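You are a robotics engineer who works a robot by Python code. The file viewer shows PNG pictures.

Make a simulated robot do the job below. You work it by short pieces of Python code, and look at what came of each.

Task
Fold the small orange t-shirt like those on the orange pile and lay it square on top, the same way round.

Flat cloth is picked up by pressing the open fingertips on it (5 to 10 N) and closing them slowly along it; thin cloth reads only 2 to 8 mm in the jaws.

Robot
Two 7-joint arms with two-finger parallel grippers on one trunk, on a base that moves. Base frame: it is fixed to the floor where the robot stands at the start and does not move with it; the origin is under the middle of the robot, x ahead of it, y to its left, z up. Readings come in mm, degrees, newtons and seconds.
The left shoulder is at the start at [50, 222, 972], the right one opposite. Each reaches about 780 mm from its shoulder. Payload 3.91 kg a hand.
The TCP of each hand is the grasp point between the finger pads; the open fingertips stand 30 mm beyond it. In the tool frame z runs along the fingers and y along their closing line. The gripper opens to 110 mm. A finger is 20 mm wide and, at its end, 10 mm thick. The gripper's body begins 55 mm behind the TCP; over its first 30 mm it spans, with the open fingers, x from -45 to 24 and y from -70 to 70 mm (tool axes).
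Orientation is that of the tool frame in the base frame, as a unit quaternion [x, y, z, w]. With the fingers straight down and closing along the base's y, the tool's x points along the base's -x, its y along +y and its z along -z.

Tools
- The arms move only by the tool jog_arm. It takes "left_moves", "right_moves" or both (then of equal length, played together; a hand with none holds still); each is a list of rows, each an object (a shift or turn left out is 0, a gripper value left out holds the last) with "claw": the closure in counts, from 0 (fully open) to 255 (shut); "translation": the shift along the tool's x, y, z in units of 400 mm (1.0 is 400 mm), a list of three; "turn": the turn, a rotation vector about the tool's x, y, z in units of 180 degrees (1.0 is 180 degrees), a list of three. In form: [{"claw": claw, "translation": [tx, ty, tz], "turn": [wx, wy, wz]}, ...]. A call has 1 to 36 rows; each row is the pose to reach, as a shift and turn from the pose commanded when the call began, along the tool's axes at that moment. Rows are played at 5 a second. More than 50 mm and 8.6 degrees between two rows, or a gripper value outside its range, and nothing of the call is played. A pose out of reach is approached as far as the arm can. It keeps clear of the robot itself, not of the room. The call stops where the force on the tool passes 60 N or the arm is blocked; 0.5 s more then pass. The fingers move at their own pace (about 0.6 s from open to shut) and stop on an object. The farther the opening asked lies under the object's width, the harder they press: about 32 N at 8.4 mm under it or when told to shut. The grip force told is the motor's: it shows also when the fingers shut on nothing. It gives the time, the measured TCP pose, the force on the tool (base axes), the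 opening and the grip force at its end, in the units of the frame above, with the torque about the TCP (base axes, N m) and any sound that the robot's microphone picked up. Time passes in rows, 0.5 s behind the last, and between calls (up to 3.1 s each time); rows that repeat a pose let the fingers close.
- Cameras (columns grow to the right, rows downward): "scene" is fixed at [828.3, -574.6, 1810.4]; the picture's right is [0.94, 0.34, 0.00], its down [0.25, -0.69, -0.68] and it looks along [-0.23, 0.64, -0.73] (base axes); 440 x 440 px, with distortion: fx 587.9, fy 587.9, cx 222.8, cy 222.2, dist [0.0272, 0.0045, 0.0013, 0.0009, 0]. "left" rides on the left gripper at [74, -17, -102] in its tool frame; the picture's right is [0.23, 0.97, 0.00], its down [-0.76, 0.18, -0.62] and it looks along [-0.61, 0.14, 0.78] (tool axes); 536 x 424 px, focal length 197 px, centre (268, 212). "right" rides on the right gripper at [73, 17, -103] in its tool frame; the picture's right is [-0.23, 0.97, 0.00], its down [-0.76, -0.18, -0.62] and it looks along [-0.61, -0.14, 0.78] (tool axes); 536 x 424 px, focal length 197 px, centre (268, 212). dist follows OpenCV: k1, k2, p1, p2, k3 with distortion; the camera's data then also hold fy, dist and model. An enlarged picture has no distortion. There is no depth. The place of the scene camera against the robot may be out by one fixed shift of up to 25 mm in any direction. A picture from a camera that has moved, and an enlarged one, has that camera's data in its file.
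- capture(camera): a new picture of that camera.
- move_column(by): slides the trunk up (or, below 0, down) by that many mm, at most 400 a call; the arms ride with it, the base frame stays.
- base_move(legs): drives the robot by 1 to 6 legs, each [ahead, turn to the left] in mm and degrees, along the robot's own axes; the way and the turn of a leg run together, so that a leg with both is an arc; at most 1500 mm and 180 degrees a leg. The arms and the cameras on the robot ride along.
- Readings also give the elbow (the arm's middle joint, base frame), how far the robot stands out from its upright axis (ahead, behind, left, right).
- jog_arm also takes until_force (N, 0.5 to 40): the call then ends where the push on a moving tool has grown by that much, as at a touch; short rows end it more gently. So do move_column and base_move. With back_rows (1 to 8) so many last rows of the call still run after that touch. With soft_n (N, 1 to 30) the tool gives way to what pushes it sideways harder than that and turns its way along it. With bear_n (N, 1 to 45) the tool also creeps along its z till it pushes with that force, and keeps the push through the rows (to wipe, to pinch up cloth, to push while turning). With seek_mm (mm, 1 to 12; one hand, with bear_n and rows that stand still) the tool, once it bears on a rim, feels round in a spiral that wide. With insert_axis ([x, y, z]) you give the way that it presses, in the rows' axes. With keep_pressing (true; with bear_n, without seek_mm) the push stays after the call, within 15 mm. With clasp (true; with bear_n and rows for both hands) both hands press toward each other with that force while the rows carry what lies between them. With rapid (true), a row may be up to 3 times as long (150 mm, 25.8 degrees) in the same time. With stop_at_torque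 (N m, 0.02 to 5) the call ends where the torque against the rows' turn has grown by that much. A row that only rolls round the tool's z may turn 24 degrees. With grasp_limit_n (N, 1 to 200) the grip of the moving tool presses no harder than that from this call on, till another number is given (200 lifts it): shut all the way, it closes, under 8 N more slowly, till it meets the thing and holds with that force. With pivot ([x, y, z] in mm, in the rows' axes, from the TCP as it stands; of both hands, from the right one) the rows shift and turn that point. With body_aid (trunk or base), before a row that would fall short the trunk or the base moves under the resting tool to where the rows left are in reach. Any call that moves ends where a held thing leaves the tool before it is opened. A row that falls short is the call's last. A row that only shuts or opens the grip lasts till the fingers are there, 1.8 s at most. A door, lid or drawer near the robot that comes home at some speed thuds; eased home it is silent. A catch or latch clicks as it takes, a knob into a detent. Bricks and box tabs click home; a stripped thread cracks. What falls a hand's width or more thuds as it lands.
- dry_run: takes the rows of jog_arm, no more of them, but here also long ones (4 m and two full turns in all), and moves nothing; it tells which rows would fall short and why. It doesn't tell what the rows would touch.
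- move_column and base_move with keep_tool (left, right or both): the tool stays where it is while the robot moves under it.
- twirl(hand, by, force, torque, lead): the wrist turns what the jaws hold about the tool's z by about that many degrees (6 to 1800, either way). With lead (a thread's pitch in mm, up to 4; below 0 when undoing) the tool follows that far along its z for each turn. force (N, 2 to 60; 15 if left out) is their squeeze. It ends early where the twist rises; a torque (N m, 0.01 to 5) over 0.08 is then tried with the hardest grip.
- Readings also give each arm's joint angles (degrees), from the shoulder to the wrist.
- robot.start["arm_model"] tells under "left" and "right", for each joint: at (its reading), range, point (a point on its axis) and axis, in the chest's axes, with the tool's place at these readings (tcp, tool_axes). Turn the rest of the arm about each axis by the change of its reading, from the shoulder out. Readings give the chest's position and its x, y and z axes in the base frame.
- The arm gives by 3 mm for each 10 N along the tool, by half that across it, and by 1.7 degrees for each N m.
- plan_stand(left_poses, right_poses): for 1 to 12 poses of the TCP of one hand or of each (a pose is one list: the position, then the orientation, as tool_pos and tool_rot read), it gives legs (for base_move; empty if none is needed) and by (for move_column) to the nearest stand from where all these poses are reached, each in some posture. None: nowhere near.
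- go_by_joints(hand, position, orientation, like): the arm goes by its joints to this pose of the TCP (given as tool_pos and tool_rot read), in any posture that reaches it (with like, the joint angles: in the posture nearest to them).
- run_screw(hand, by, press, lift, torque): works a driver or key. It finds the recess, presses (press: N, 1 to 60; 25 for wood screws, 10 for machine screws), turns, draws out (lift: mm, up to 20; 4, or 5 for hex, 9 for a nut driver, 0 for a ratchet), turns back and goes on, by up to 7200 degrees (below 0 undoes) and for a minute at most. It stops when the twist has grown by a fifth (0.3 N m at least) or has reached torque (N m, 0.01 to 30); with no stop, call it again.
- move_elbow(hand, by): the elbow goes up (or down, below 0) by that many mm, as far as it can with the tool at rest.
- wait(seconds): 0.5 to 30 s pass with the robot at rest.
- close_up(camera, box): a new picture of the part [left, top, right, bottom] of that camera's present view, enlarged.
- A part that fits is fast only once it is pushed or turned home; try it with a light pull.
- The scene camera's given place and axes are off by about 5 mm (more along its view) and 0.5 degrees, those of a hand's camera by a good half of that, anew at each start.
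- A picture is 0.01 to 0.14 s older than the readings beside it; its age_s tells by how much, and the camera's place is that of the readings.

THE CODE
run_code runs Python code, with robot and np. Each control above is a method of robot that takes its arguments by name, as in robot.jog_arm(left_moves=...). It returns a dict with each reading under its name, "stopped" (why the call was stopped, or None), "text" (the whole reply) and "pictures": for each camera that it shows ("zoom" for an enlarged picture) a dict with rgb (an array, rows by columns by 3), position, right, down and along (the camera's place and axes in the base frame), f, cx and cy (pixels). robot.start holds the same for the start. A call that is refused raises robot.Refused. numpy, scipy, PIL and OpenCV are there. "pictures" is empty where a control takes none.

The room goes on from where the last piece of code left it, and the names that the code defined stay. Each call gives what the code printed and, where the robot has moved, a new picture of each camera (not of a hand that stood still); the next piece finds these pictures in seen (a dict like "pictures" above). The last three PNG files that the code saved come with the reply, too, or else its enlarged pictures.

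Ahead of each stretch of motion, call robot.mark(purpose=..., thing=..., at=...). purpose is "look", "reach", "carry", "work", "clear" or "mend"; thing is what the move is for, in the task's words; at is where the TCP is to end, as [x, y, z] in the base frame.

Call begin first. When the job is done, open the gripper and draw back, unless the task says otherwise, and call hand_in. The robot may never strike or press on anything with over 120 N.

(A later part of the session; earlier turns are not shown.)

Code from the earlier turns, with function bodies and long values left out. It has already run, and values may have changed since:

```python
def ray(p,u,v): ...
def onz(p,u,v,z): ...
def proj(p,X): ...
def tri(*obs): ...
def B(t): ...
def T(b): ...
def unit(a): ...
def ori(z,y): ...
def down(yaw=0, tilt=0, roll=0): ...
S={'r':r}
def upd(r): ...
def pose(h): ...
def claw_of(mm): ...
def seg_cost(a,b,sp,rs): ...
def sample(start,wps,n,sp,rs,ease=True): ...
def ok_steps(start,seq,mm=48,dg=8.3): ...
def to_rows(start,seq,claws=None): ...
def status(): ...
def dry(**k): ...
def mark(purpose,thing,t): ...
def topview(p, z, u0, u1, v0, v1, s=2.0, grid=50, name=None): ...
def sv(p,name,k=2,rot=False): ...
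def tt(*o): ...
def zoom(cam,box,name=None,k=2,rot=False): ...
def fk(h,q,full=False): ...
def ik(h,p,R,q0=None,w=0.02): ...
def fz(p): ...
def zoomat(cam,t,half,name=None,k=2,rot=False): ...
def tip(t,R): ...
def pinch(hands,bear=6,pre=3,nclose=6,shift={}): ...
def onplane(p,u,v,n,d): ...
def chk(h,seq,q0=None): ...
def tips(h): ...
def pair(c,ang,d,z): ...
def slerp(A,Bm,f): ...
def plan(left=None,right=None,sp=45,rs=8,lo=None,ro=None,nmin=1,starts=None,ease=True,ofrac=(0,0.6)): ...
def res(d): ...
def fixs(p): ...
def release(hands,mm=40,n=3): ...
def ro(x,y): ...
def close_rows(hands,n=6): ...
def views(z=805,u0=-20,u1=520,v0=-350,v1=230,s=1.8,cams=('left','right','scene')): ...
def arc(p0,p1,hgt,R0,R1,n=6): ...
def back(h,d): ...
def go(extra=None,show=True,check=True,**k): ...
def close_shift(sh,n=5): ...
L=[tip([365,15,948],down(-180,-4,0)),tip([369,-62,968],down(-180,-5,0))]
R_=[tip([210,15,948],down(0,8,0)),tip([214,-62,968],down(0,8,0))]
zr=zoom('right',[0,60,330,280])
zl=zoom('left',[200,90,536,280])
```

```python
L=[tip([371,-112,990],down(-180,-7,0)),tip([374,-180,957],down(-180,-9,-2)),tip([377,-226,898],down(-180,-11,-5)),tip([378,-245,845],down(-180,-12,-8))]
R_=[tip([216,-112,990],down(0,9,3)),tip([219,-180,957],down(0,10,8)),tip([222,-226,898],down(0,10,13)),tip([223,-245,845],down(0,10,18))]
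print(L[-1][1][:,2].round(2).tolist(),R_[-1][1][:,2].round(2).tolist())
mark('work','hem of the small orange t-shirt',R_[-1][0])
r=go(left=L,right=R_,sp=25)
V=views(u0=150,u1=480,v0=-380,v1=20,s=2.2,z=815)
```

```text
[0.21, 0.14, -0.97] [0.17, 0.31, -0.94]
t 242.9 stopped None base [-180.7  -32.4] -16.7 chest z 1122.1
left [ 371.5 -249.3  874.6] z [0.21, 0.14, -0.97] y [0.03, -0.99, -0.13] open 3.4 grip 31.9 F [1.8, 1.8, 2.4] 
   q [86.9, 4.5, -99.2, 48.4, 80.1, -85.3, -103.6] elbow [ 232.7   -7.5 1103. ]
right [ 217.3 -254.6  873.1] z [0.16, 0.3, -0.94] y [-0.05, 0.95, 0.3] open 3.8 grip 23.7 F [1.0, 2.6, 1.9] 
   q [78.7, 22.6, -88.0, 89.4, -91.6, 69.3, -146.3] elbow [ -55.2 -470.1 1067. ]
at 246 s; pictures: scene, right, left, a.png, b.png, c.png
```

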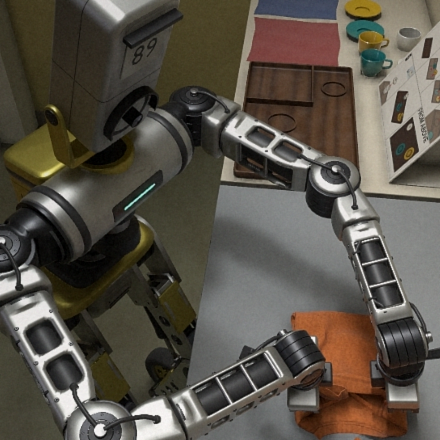

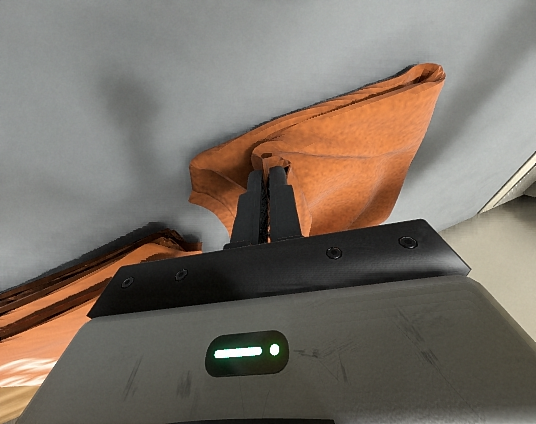

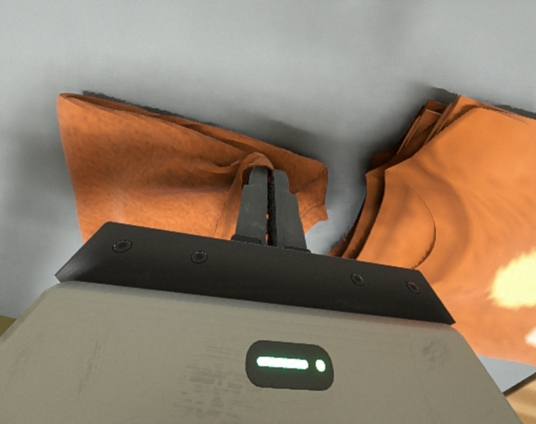

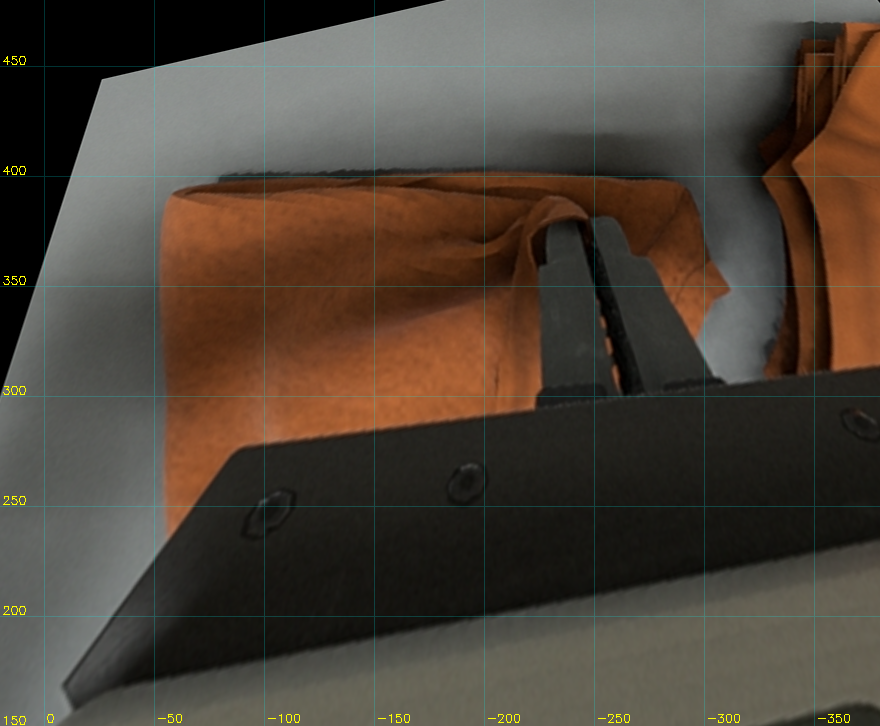

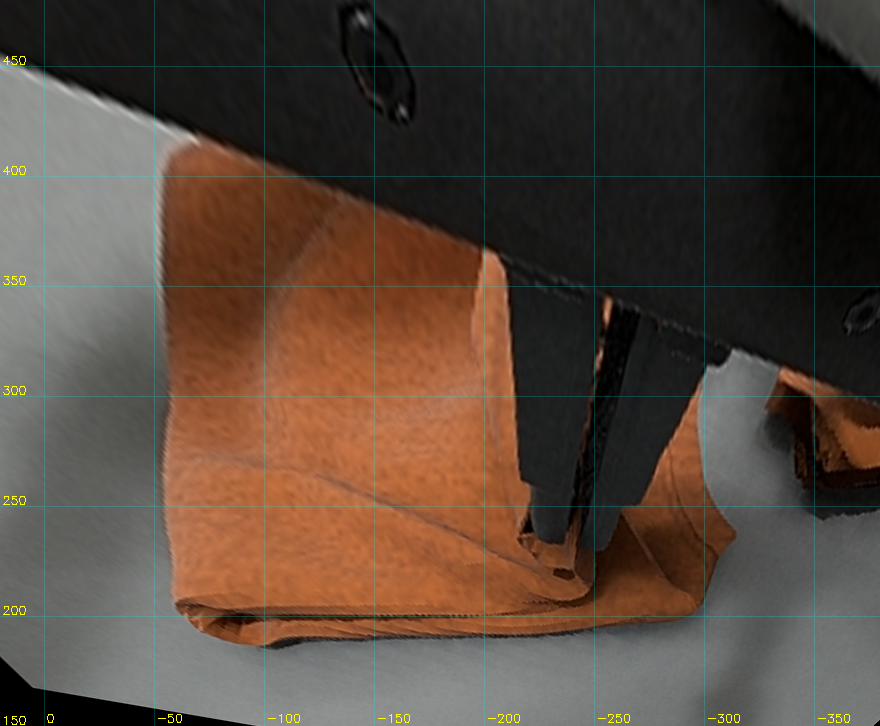

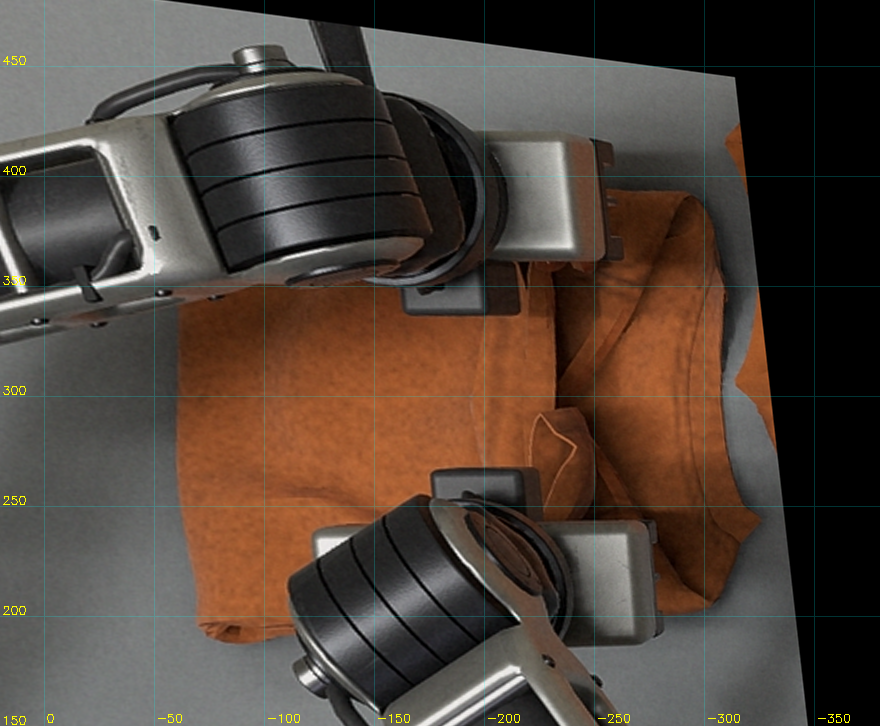

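```python
L=[tip([378,-266,826],down(-180,-13,-10))];R_=[tip([222,-262,826],down(0,10,20))]
r=go(left=L,right=R_,sp=8,show=False)
mark('clear','small orange t-shirt',[375,-60,960])
release(['left','right'],22)
L=[tip([376,-280,838],down(-180,-13,-10)),tip([372,-255,900],down(-180,-10,-5)),tip([372,-70,930],down(-180,-4,0))]
R_=[tip([221,-278,838],down(0,10,20)),tip([218,-258,900],down(0,10,12)),tip([212,-70,930],down(0,6,0))]
r=go(left=L,right=R_,sp=35)
V=views(u0=150,u1=480,v0=-380,v1=20,s=2.2,z=818)
```

```text
t 256.9 stopped None base [-180.7  -32.4] -16.7 chest z 1122.1
left [370.7 -69.2 959.5] z [0.07, -0.01, -1.0] y [-0.0, -1.0, 0.01] open 22.3 grip 0.1 F [2.3, 1.3, 0.3] 
   q [95.1, 46.7, -92.2, 91.7, 89.8, -90.0, -105.3] elbow [ 263.   204.3 1141. ]
right [208.9 -70.  959.7] z [0.1, 0.0, -0.99] y [-0.0, 1.0, 0.0] open 21.8 grip 0.1 F [0.5, -0.7, -1.2] 
   q [95.0, -12.5, -89.8, 80.3, -90.1, 87.3, -117.1] elbow [  41.1 -317.4 1147. ]
at 257 s; pictures: scene, right, left, a.png, b.png, c.png
```

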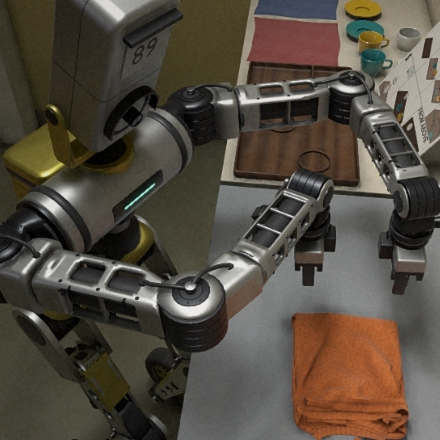

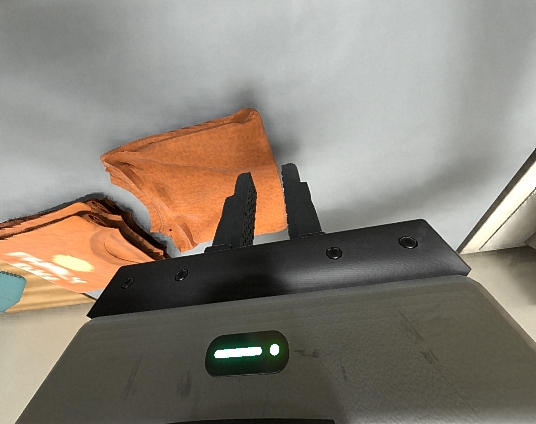

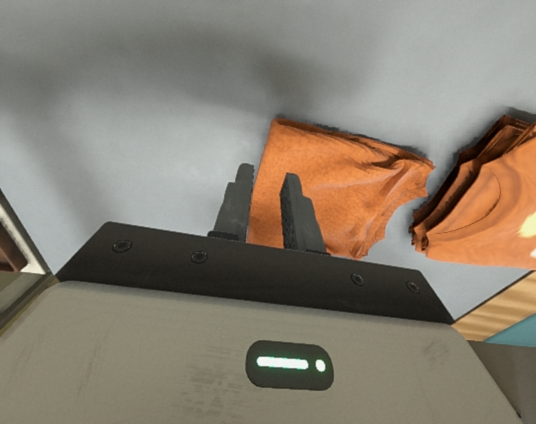

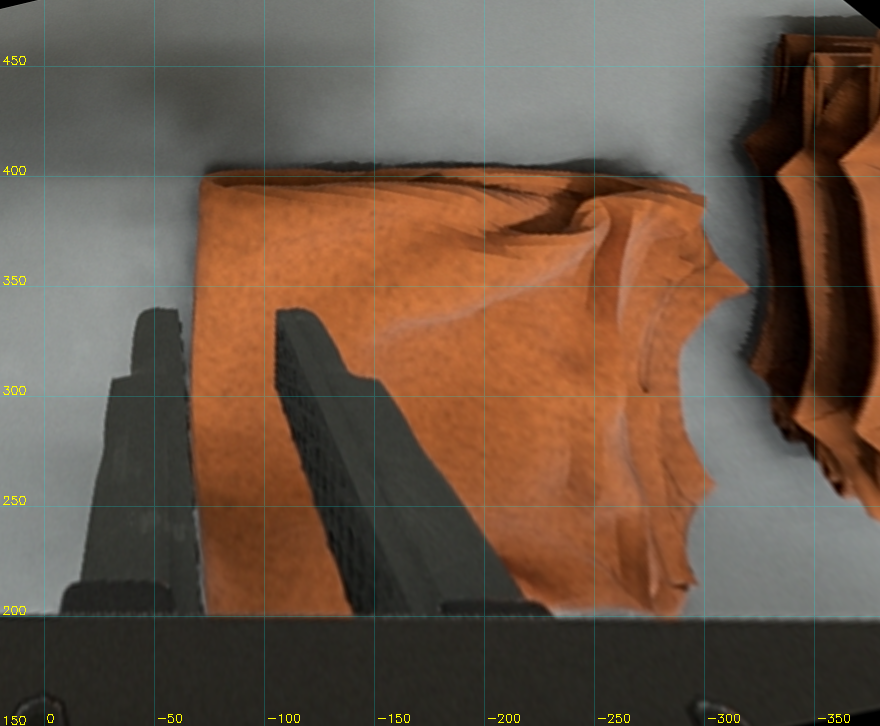

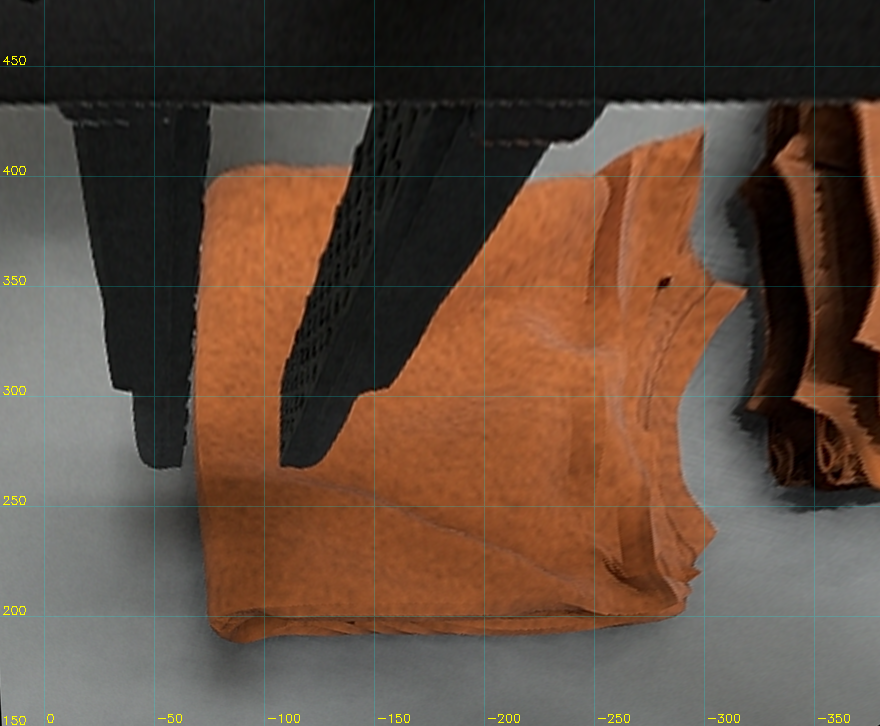

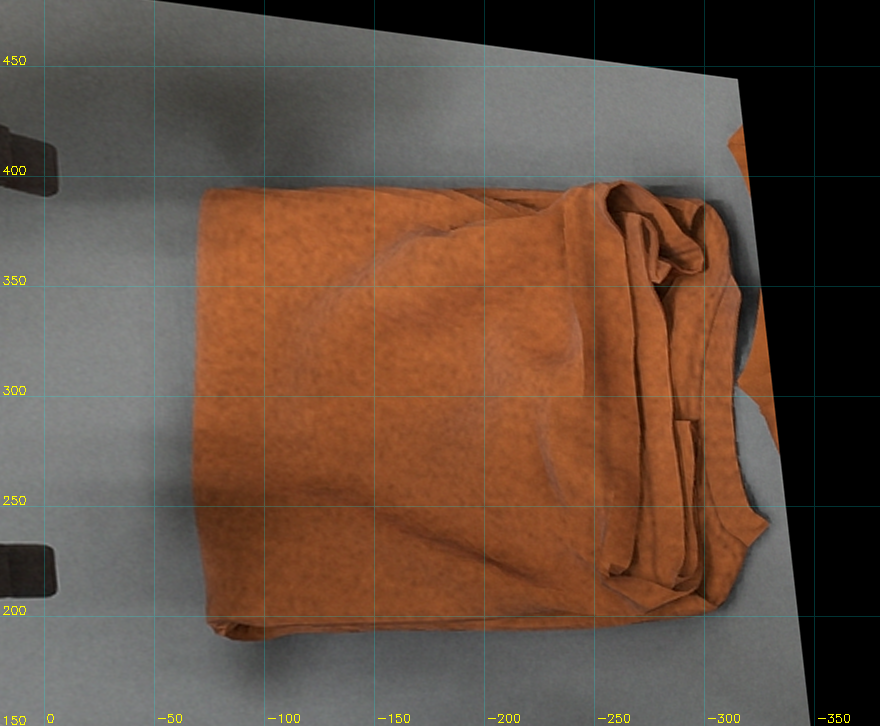

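```python
RLh=down(-180,-3,9);RRh=down(0,5,-9);print(RLh[:,2].round(2).tolist(),RRh[:,2].round(2).tolist())
L=[tip([373,-76,850],RLh),tip([373,-79,804.5],RLh)];R_=[tip([219,-79,850],RRh),tip([220,-82,804.8],RRh)]
mark('reach','folded small orange t-shirt',R_[-1][0])
r=go(left=L,right=R_,sp=24,lo=54,ro=54,ofrac=(0,0.5))
m1=zoomat('left',[373,-80,810],110,'b.png',rot=True);m2=zoomat('right',[220,-80,810],110,'c.png',rot=True)
```

```text
[0.05, -0.16, -0.99] [0.09, -0.16, -0.98]
t 258.8 stopped None base [-180.7  -32.4] -16.7 chest z 1123.1
left [371.5 -74.1 835.9] z [0.05, -0.15, -0.99] y [-0.01, -0.99, 0.15] open 53.8 grip 0.0 F [0.3, 4.4, 7.4] 
   q [80.1, 48.8, -94.7, 90.4, 83.0, -68.7, -107.8] elbow [ 257.8  216.8 1085. ]
right [217.4 -77.5 836. ] z [0.09, -0.16, -0.98] y [0.01, 0.99, -0.16] open 53.8 grip 0.1 F [-0.4, -0.1, 5.1] 
   q [84.9, -19.6, -105.2, 70.4, -99.1, 81.1, -117.1] elbow [  46.6 -281.6 1094. ]
at 259 s; pictures: scene, right, left, b.png, c.png
```

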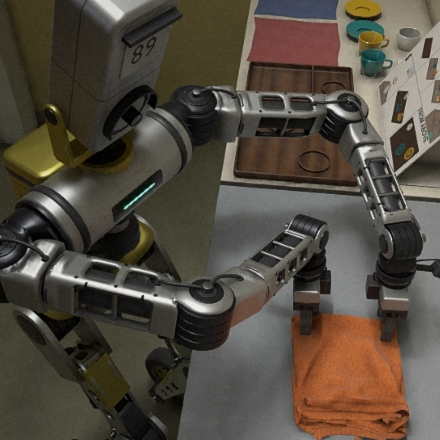

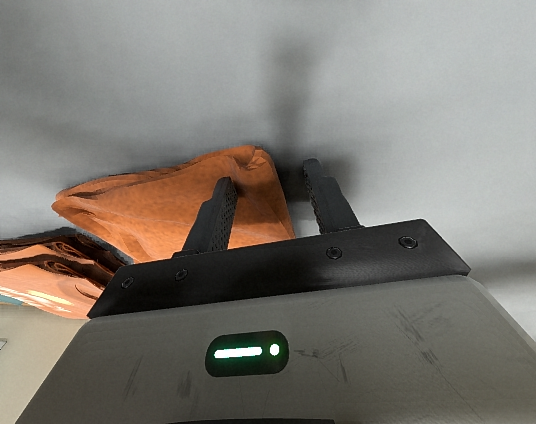

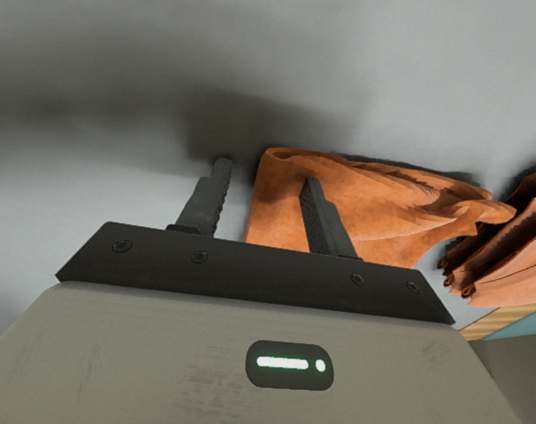

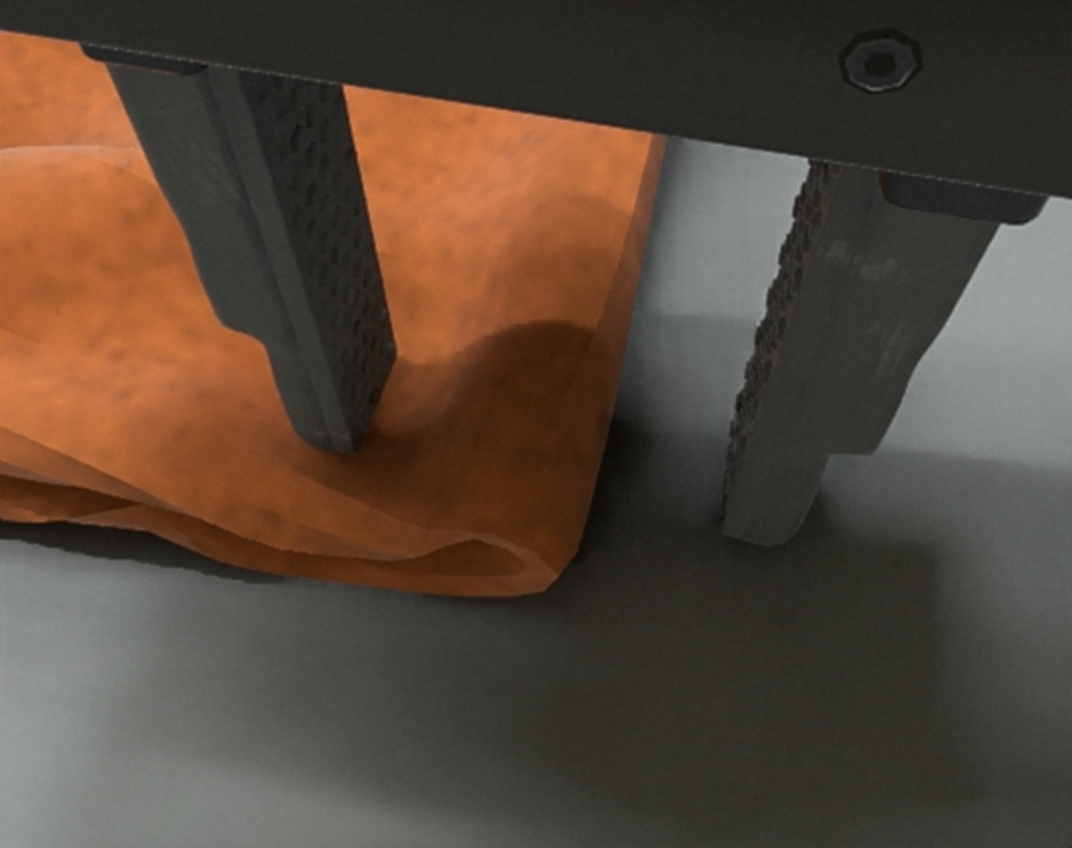

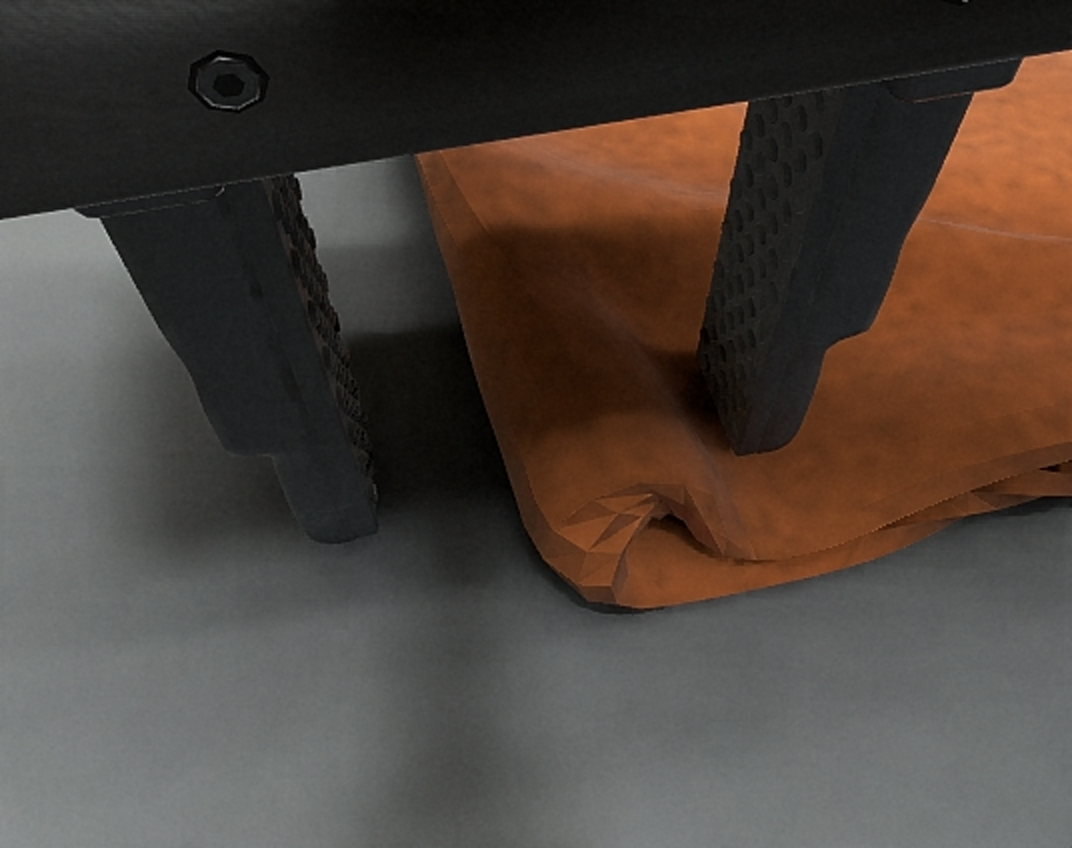

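```python
import inspect
status()
print(tips('left'),tips('right'))
p=robot.capture(camera='scene')
print(p.keys())
```

```text
t 258.8 stopped None base [-180.7  -32.4] -16.7 chest z 1123.1
left [371.5 -74.1 835.9] z [0.05, -0.15, -0.99] y [-0.01, -0.99, 0.15] open 53.8 grip 0.0 F [0.3, 4.4, 7.4] 
   q [80.1, 48.8, -94.7, 90.4, 83.0, -68.7, -107.8] elbow [ 257.8  216.8 1085. ]
right [217.4 -77.5 836. ] z [0.09, -0.16, -0.98] y [0.01, 0.99, -0.16] open 53.8 grip 0.1 F [-0.4, -0.1, 5.1] 
   q [84.9, -19.6, -105.2, 70.4, -99.1, 81.1, -117.1] elbow [  46.6 -281.6 1094. ]
[373.1 -78.7 806.3] [220.3 -82.2 806.5]
dict_keys(['stopped', 'text', 'taken', 'pictures'])
at 259 s; pictures: none, as the robot has not moved
```

```python
mark('reach','small orange t-shirt (folded), fold edge',[296,-80,836])
r=close_rows(['left','right'],6)
o=views(z=810,u0=100,u1=480,v0=-350,v1=30,s=2)
```

```text
t 261.3 stopped None base [-180.7  -32.4] -16.7 chest z 1123.0
left [371.4 -75.1 838.1] z [0.06, -0.16, -0.99] y [-0.01, -0.99, 0.16] open 8.3 grip 22.0 F [0.8, 2.4, 6.3] 
   q [80.2, 48.9, -94.5, 90.7, 82.9, -68.6, -107.7] elbow [ 258.   217.7 1086. ]
right [216.9 -77.2 837.4] z [0.09, -0.16, -0.98] y [0.02, 0.99, -0.16] open 7.8 grip 20.5 F [0.8, -0.6, 6.1] 
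   q [85.1, -19.8, -105.2, 70.3, -99.0, 81.5, -116.7] elbow [  46.8 -280.7 1094. ]
at 264 s; pictures: scene, right, left, a.png, b.png, c.png
```

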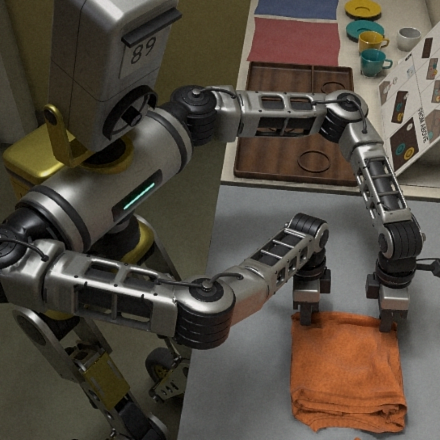

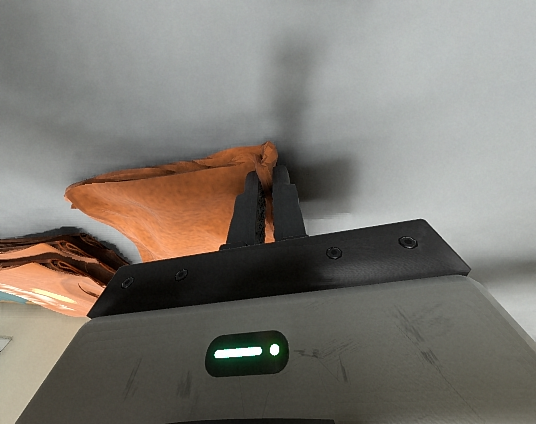

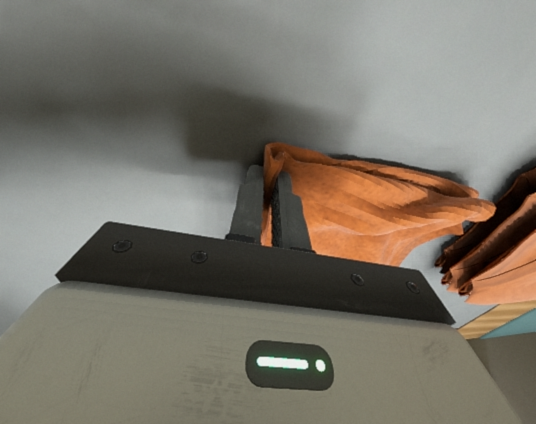

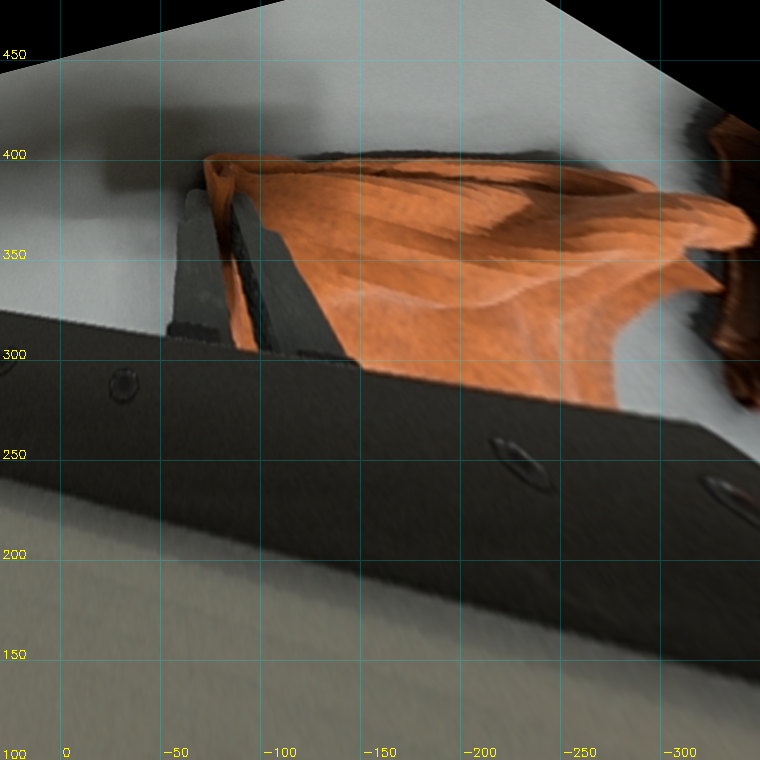

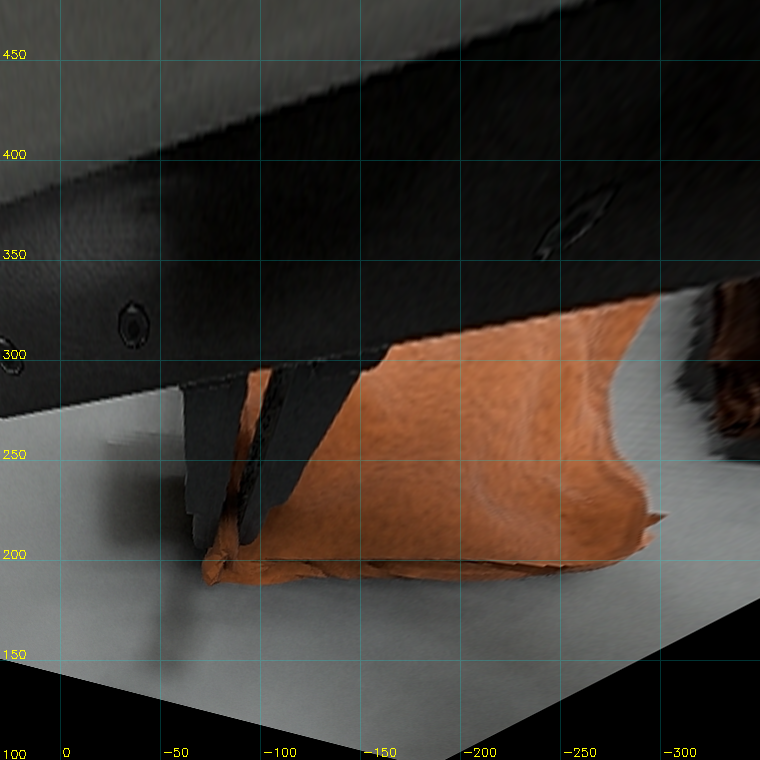

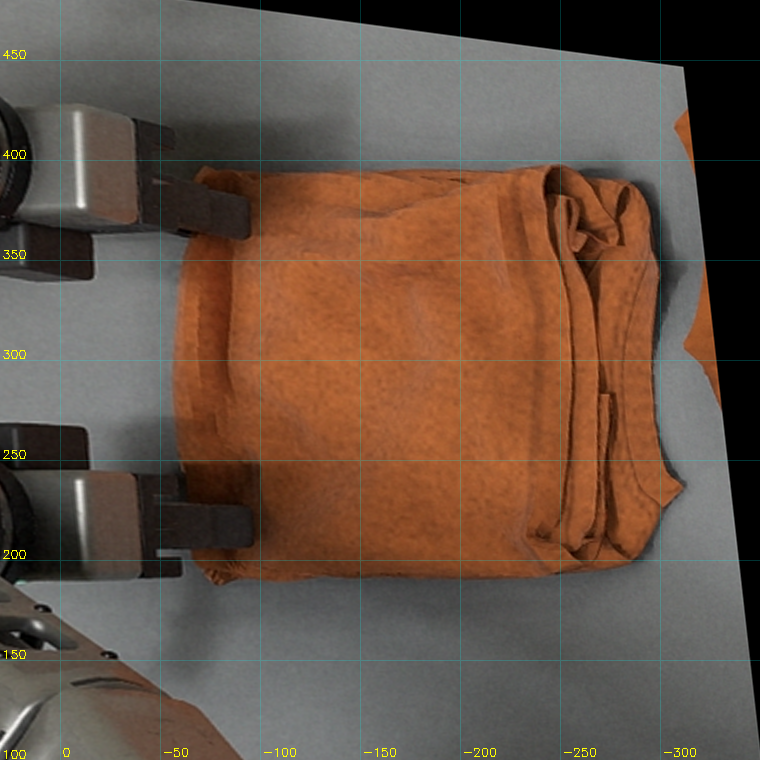

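```python
mark('carry','small orange t-shirt (folded)',[296,-110,930])
L=[tip([373,-85,840],down(-180,-3,12)),tip([373,-105,900],down(-180,-5,14))]
Rr=[tip([220,-87,840],down(0,5,-12)),tip([220,-106,900],down(0,5,-14))]
r=go(left=L,right=Rr,sp=18)
zoom('scene',[250,240,440,440],'a.png')
```

```text
t 266.4 stopped None base [-180.7  -32.4] -16.7 chest z 1122.8
left [371.1 -98.  925.4] z [0.08, -0.24, -0.97] y [-0.01, -0.97, 0.24] open 7.4 grip 18.7 F [0.4, 4.3, -1.1] 
   q [88.4, 49.5, -90.2, 94.0, 88.3, -74.2, -106.0] elbow [ 259.2  218.5 1117. ]
right [218.7 -98.8 926.1] z [0.08, -0.24, -0.97] y [0.02, 0.97, -0.24] open 7.3 grip 18.3 F [0.2, -0.3, -1.3] 
   q [95.6, -17.4, -98.2, 73.9, -92.8, 91.8, -118.4] elbow [  45.9 -292.8 1147. ]
at 267 s; pictures: scene, right, left, a.png
```

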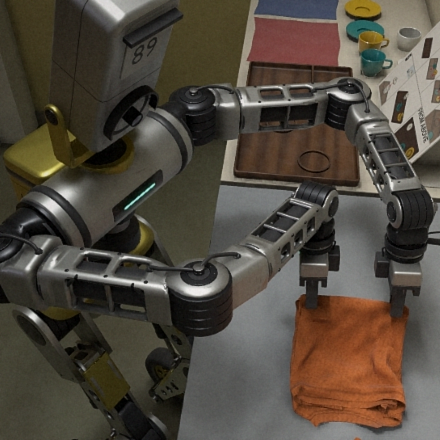

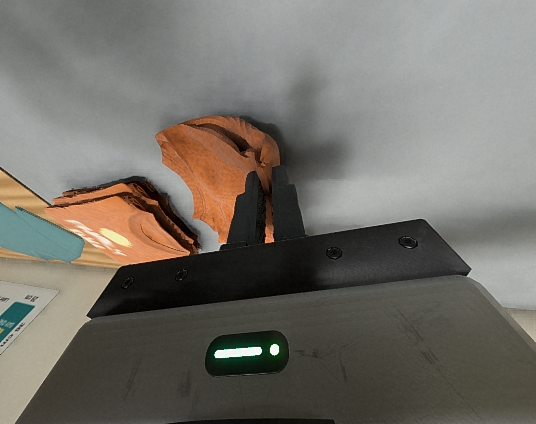

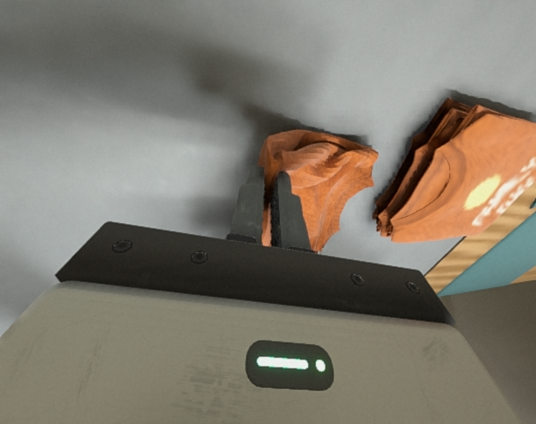

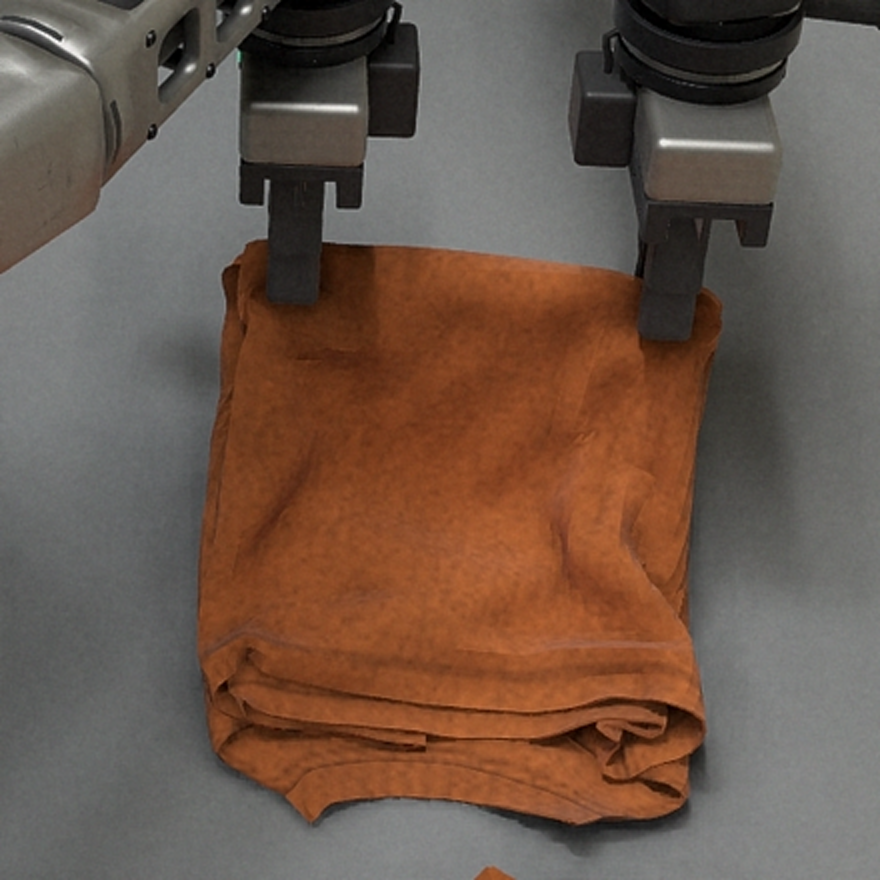

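```python
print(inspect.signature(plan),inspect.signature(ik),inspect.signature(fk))
L=[tip([373,-150,990],down(-180,-10,12)),tip([373,-175,1060],down(-180,-14,5)),tip([373,-175,1130],down(-180,-18,0))]
Rr=[tip([220,-151,990],down(0,10,-12)),tip([220,-176,1060],down(0,14,-5)),tip([220,-176,1130],down(0,18,0))]
dry(left=L,right=Rr,sp=25)
r=S['r'];print({k:v for k,v in r.items() if k not in('pictures','text')})
print(T([0,0,0]))
zoom('left',[300,40,536,330],'a.png');zoom('right',[0,100,240,424],'b.png')
```

```text
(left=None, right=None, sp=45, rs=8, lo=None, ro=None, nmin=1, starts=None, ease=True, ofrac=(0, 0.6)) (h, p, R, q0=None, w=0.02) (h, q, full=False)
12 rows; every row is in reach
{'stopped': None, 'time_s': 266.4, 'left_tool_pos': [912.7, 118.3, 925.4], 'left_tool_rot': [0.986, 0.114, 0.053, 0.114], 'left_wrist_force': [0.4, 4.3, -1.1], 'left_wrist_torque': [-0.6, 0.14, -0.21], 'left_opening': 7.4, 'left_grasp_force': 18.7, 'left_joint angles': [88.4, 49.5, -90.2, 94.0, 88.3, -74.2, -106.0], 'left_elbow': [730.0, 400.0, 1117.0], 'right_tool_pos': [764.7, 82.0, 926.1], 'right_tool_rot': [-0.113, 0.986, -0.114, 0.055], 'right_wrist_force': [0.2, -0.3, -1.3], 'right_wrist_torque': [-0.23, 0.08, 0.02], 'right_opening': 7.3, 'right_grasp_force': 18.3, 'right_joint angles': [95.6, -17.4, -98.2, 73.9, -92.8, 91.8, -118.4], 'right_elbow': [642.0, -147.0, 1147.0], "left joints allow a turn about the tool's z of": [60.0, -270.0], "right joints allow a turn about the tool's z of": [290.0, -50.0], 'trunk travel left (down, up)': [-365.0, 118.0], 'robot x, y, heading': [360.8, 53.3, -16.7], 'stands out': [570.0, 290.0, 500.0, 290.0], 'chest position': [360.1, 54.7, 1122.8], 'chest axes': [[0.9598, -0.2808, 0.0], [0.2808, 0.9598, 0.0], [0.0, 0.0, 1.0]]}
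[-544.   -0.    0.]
at 267 s; pictures: scene, a.png, b.png
```

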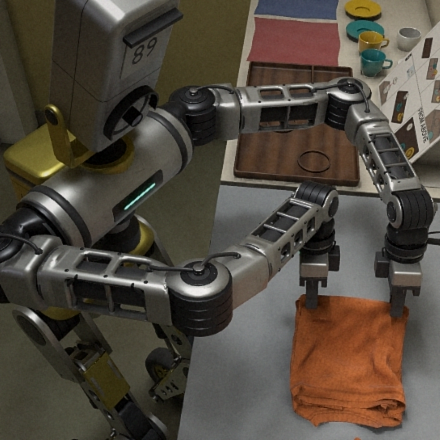

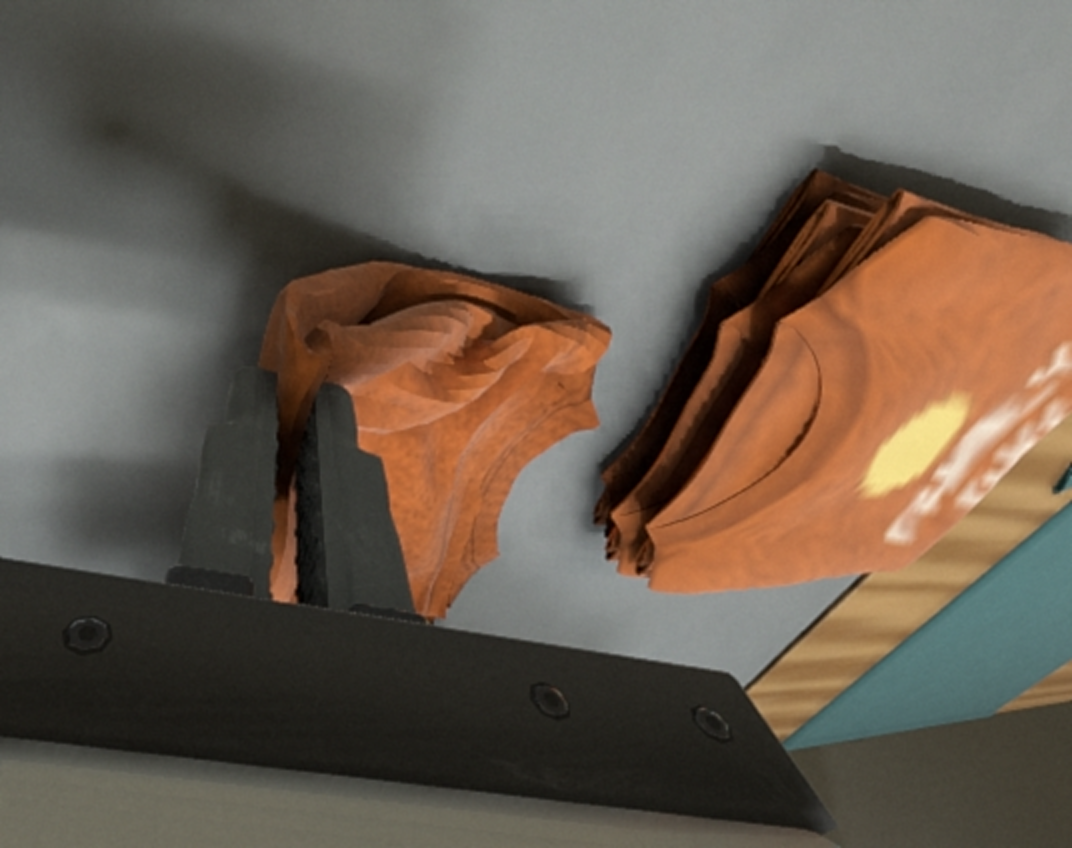

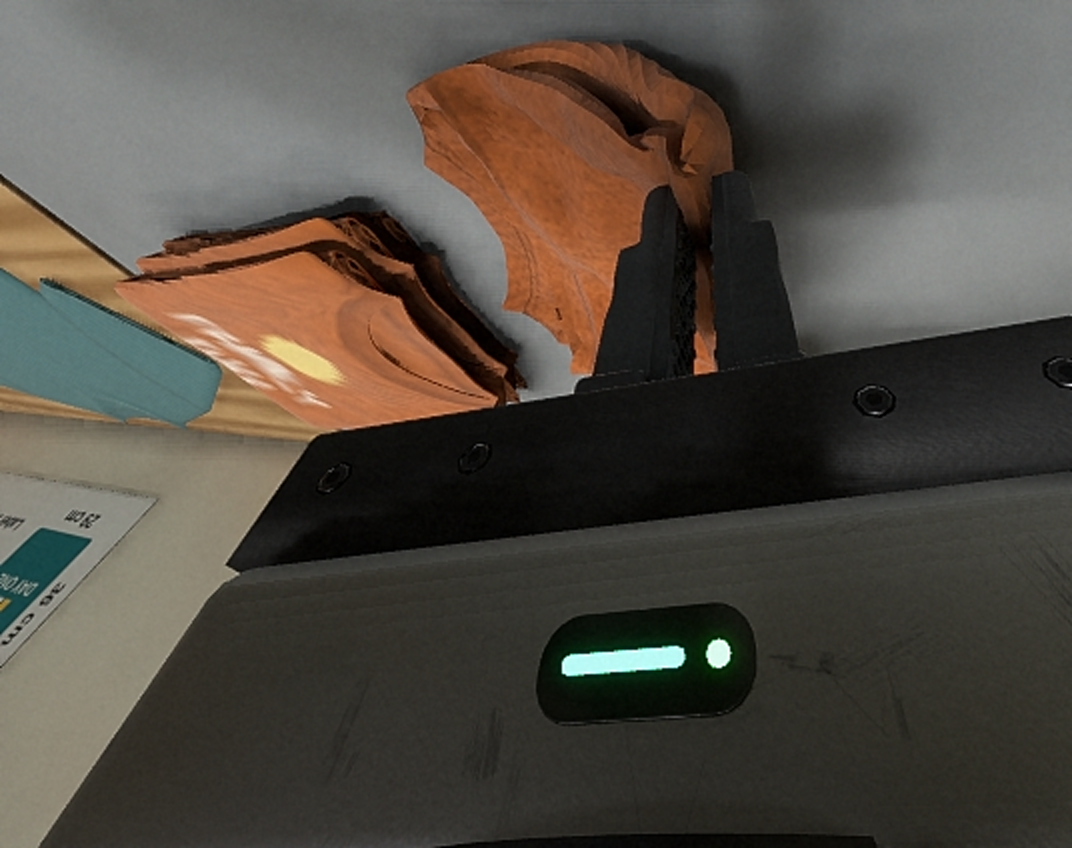

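```python
from PIL import Image
ps=robot.start['pictures']
for c,n in (('left','a.png'),('right','b.png')):
    im=Image.fromarray(ps[c]['rgb']).resize((1072,848),Image.LANCZOS);im.save(n)
    print(c,T(ps[c]['position']),ps[c]['along'])
print(robot.start['text'][:1500])
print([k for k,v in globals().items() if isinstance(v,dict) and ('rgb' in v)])
zoom('scene',[0,220,220,440],'c.png')
```

```text
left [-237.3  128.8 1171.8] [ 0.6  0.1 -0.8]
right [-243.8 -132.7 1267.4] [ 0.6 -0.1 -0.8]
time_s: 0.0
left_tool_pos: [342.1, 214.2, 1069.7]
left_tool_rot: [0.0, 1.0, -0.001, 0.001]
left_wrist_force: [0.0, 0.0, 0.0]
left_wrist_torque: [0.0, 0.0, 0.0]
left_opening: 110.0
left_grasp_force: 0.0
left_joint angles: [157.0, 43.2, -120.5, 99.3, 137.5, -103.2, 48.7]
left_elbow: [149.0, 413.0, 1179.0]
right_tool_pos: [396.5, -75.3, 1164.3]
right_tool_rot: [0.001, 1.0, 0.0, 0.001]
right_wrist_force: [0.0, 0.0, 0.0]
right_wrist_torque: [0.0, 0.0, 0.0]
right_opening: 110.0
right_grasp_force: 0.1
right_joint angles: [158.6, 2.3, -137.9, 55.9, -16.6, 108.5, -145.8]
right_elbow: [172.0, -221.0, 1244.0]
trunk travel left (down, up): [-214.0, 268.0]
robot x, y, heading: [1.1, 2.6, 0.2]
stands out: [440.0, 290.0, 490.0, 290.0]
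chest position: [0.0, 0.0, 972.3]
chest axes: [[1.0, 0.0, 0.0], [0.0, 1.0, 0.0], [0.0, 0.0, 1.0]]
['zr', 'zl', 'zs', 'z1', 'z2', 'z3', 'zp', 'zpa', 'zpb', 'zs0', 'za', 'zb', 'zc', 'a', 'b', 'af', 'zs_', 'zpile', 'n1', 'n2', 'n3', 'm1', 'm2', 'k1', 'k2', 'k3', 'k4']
at 267 s; pictures: a.png, b.png, c.png
```

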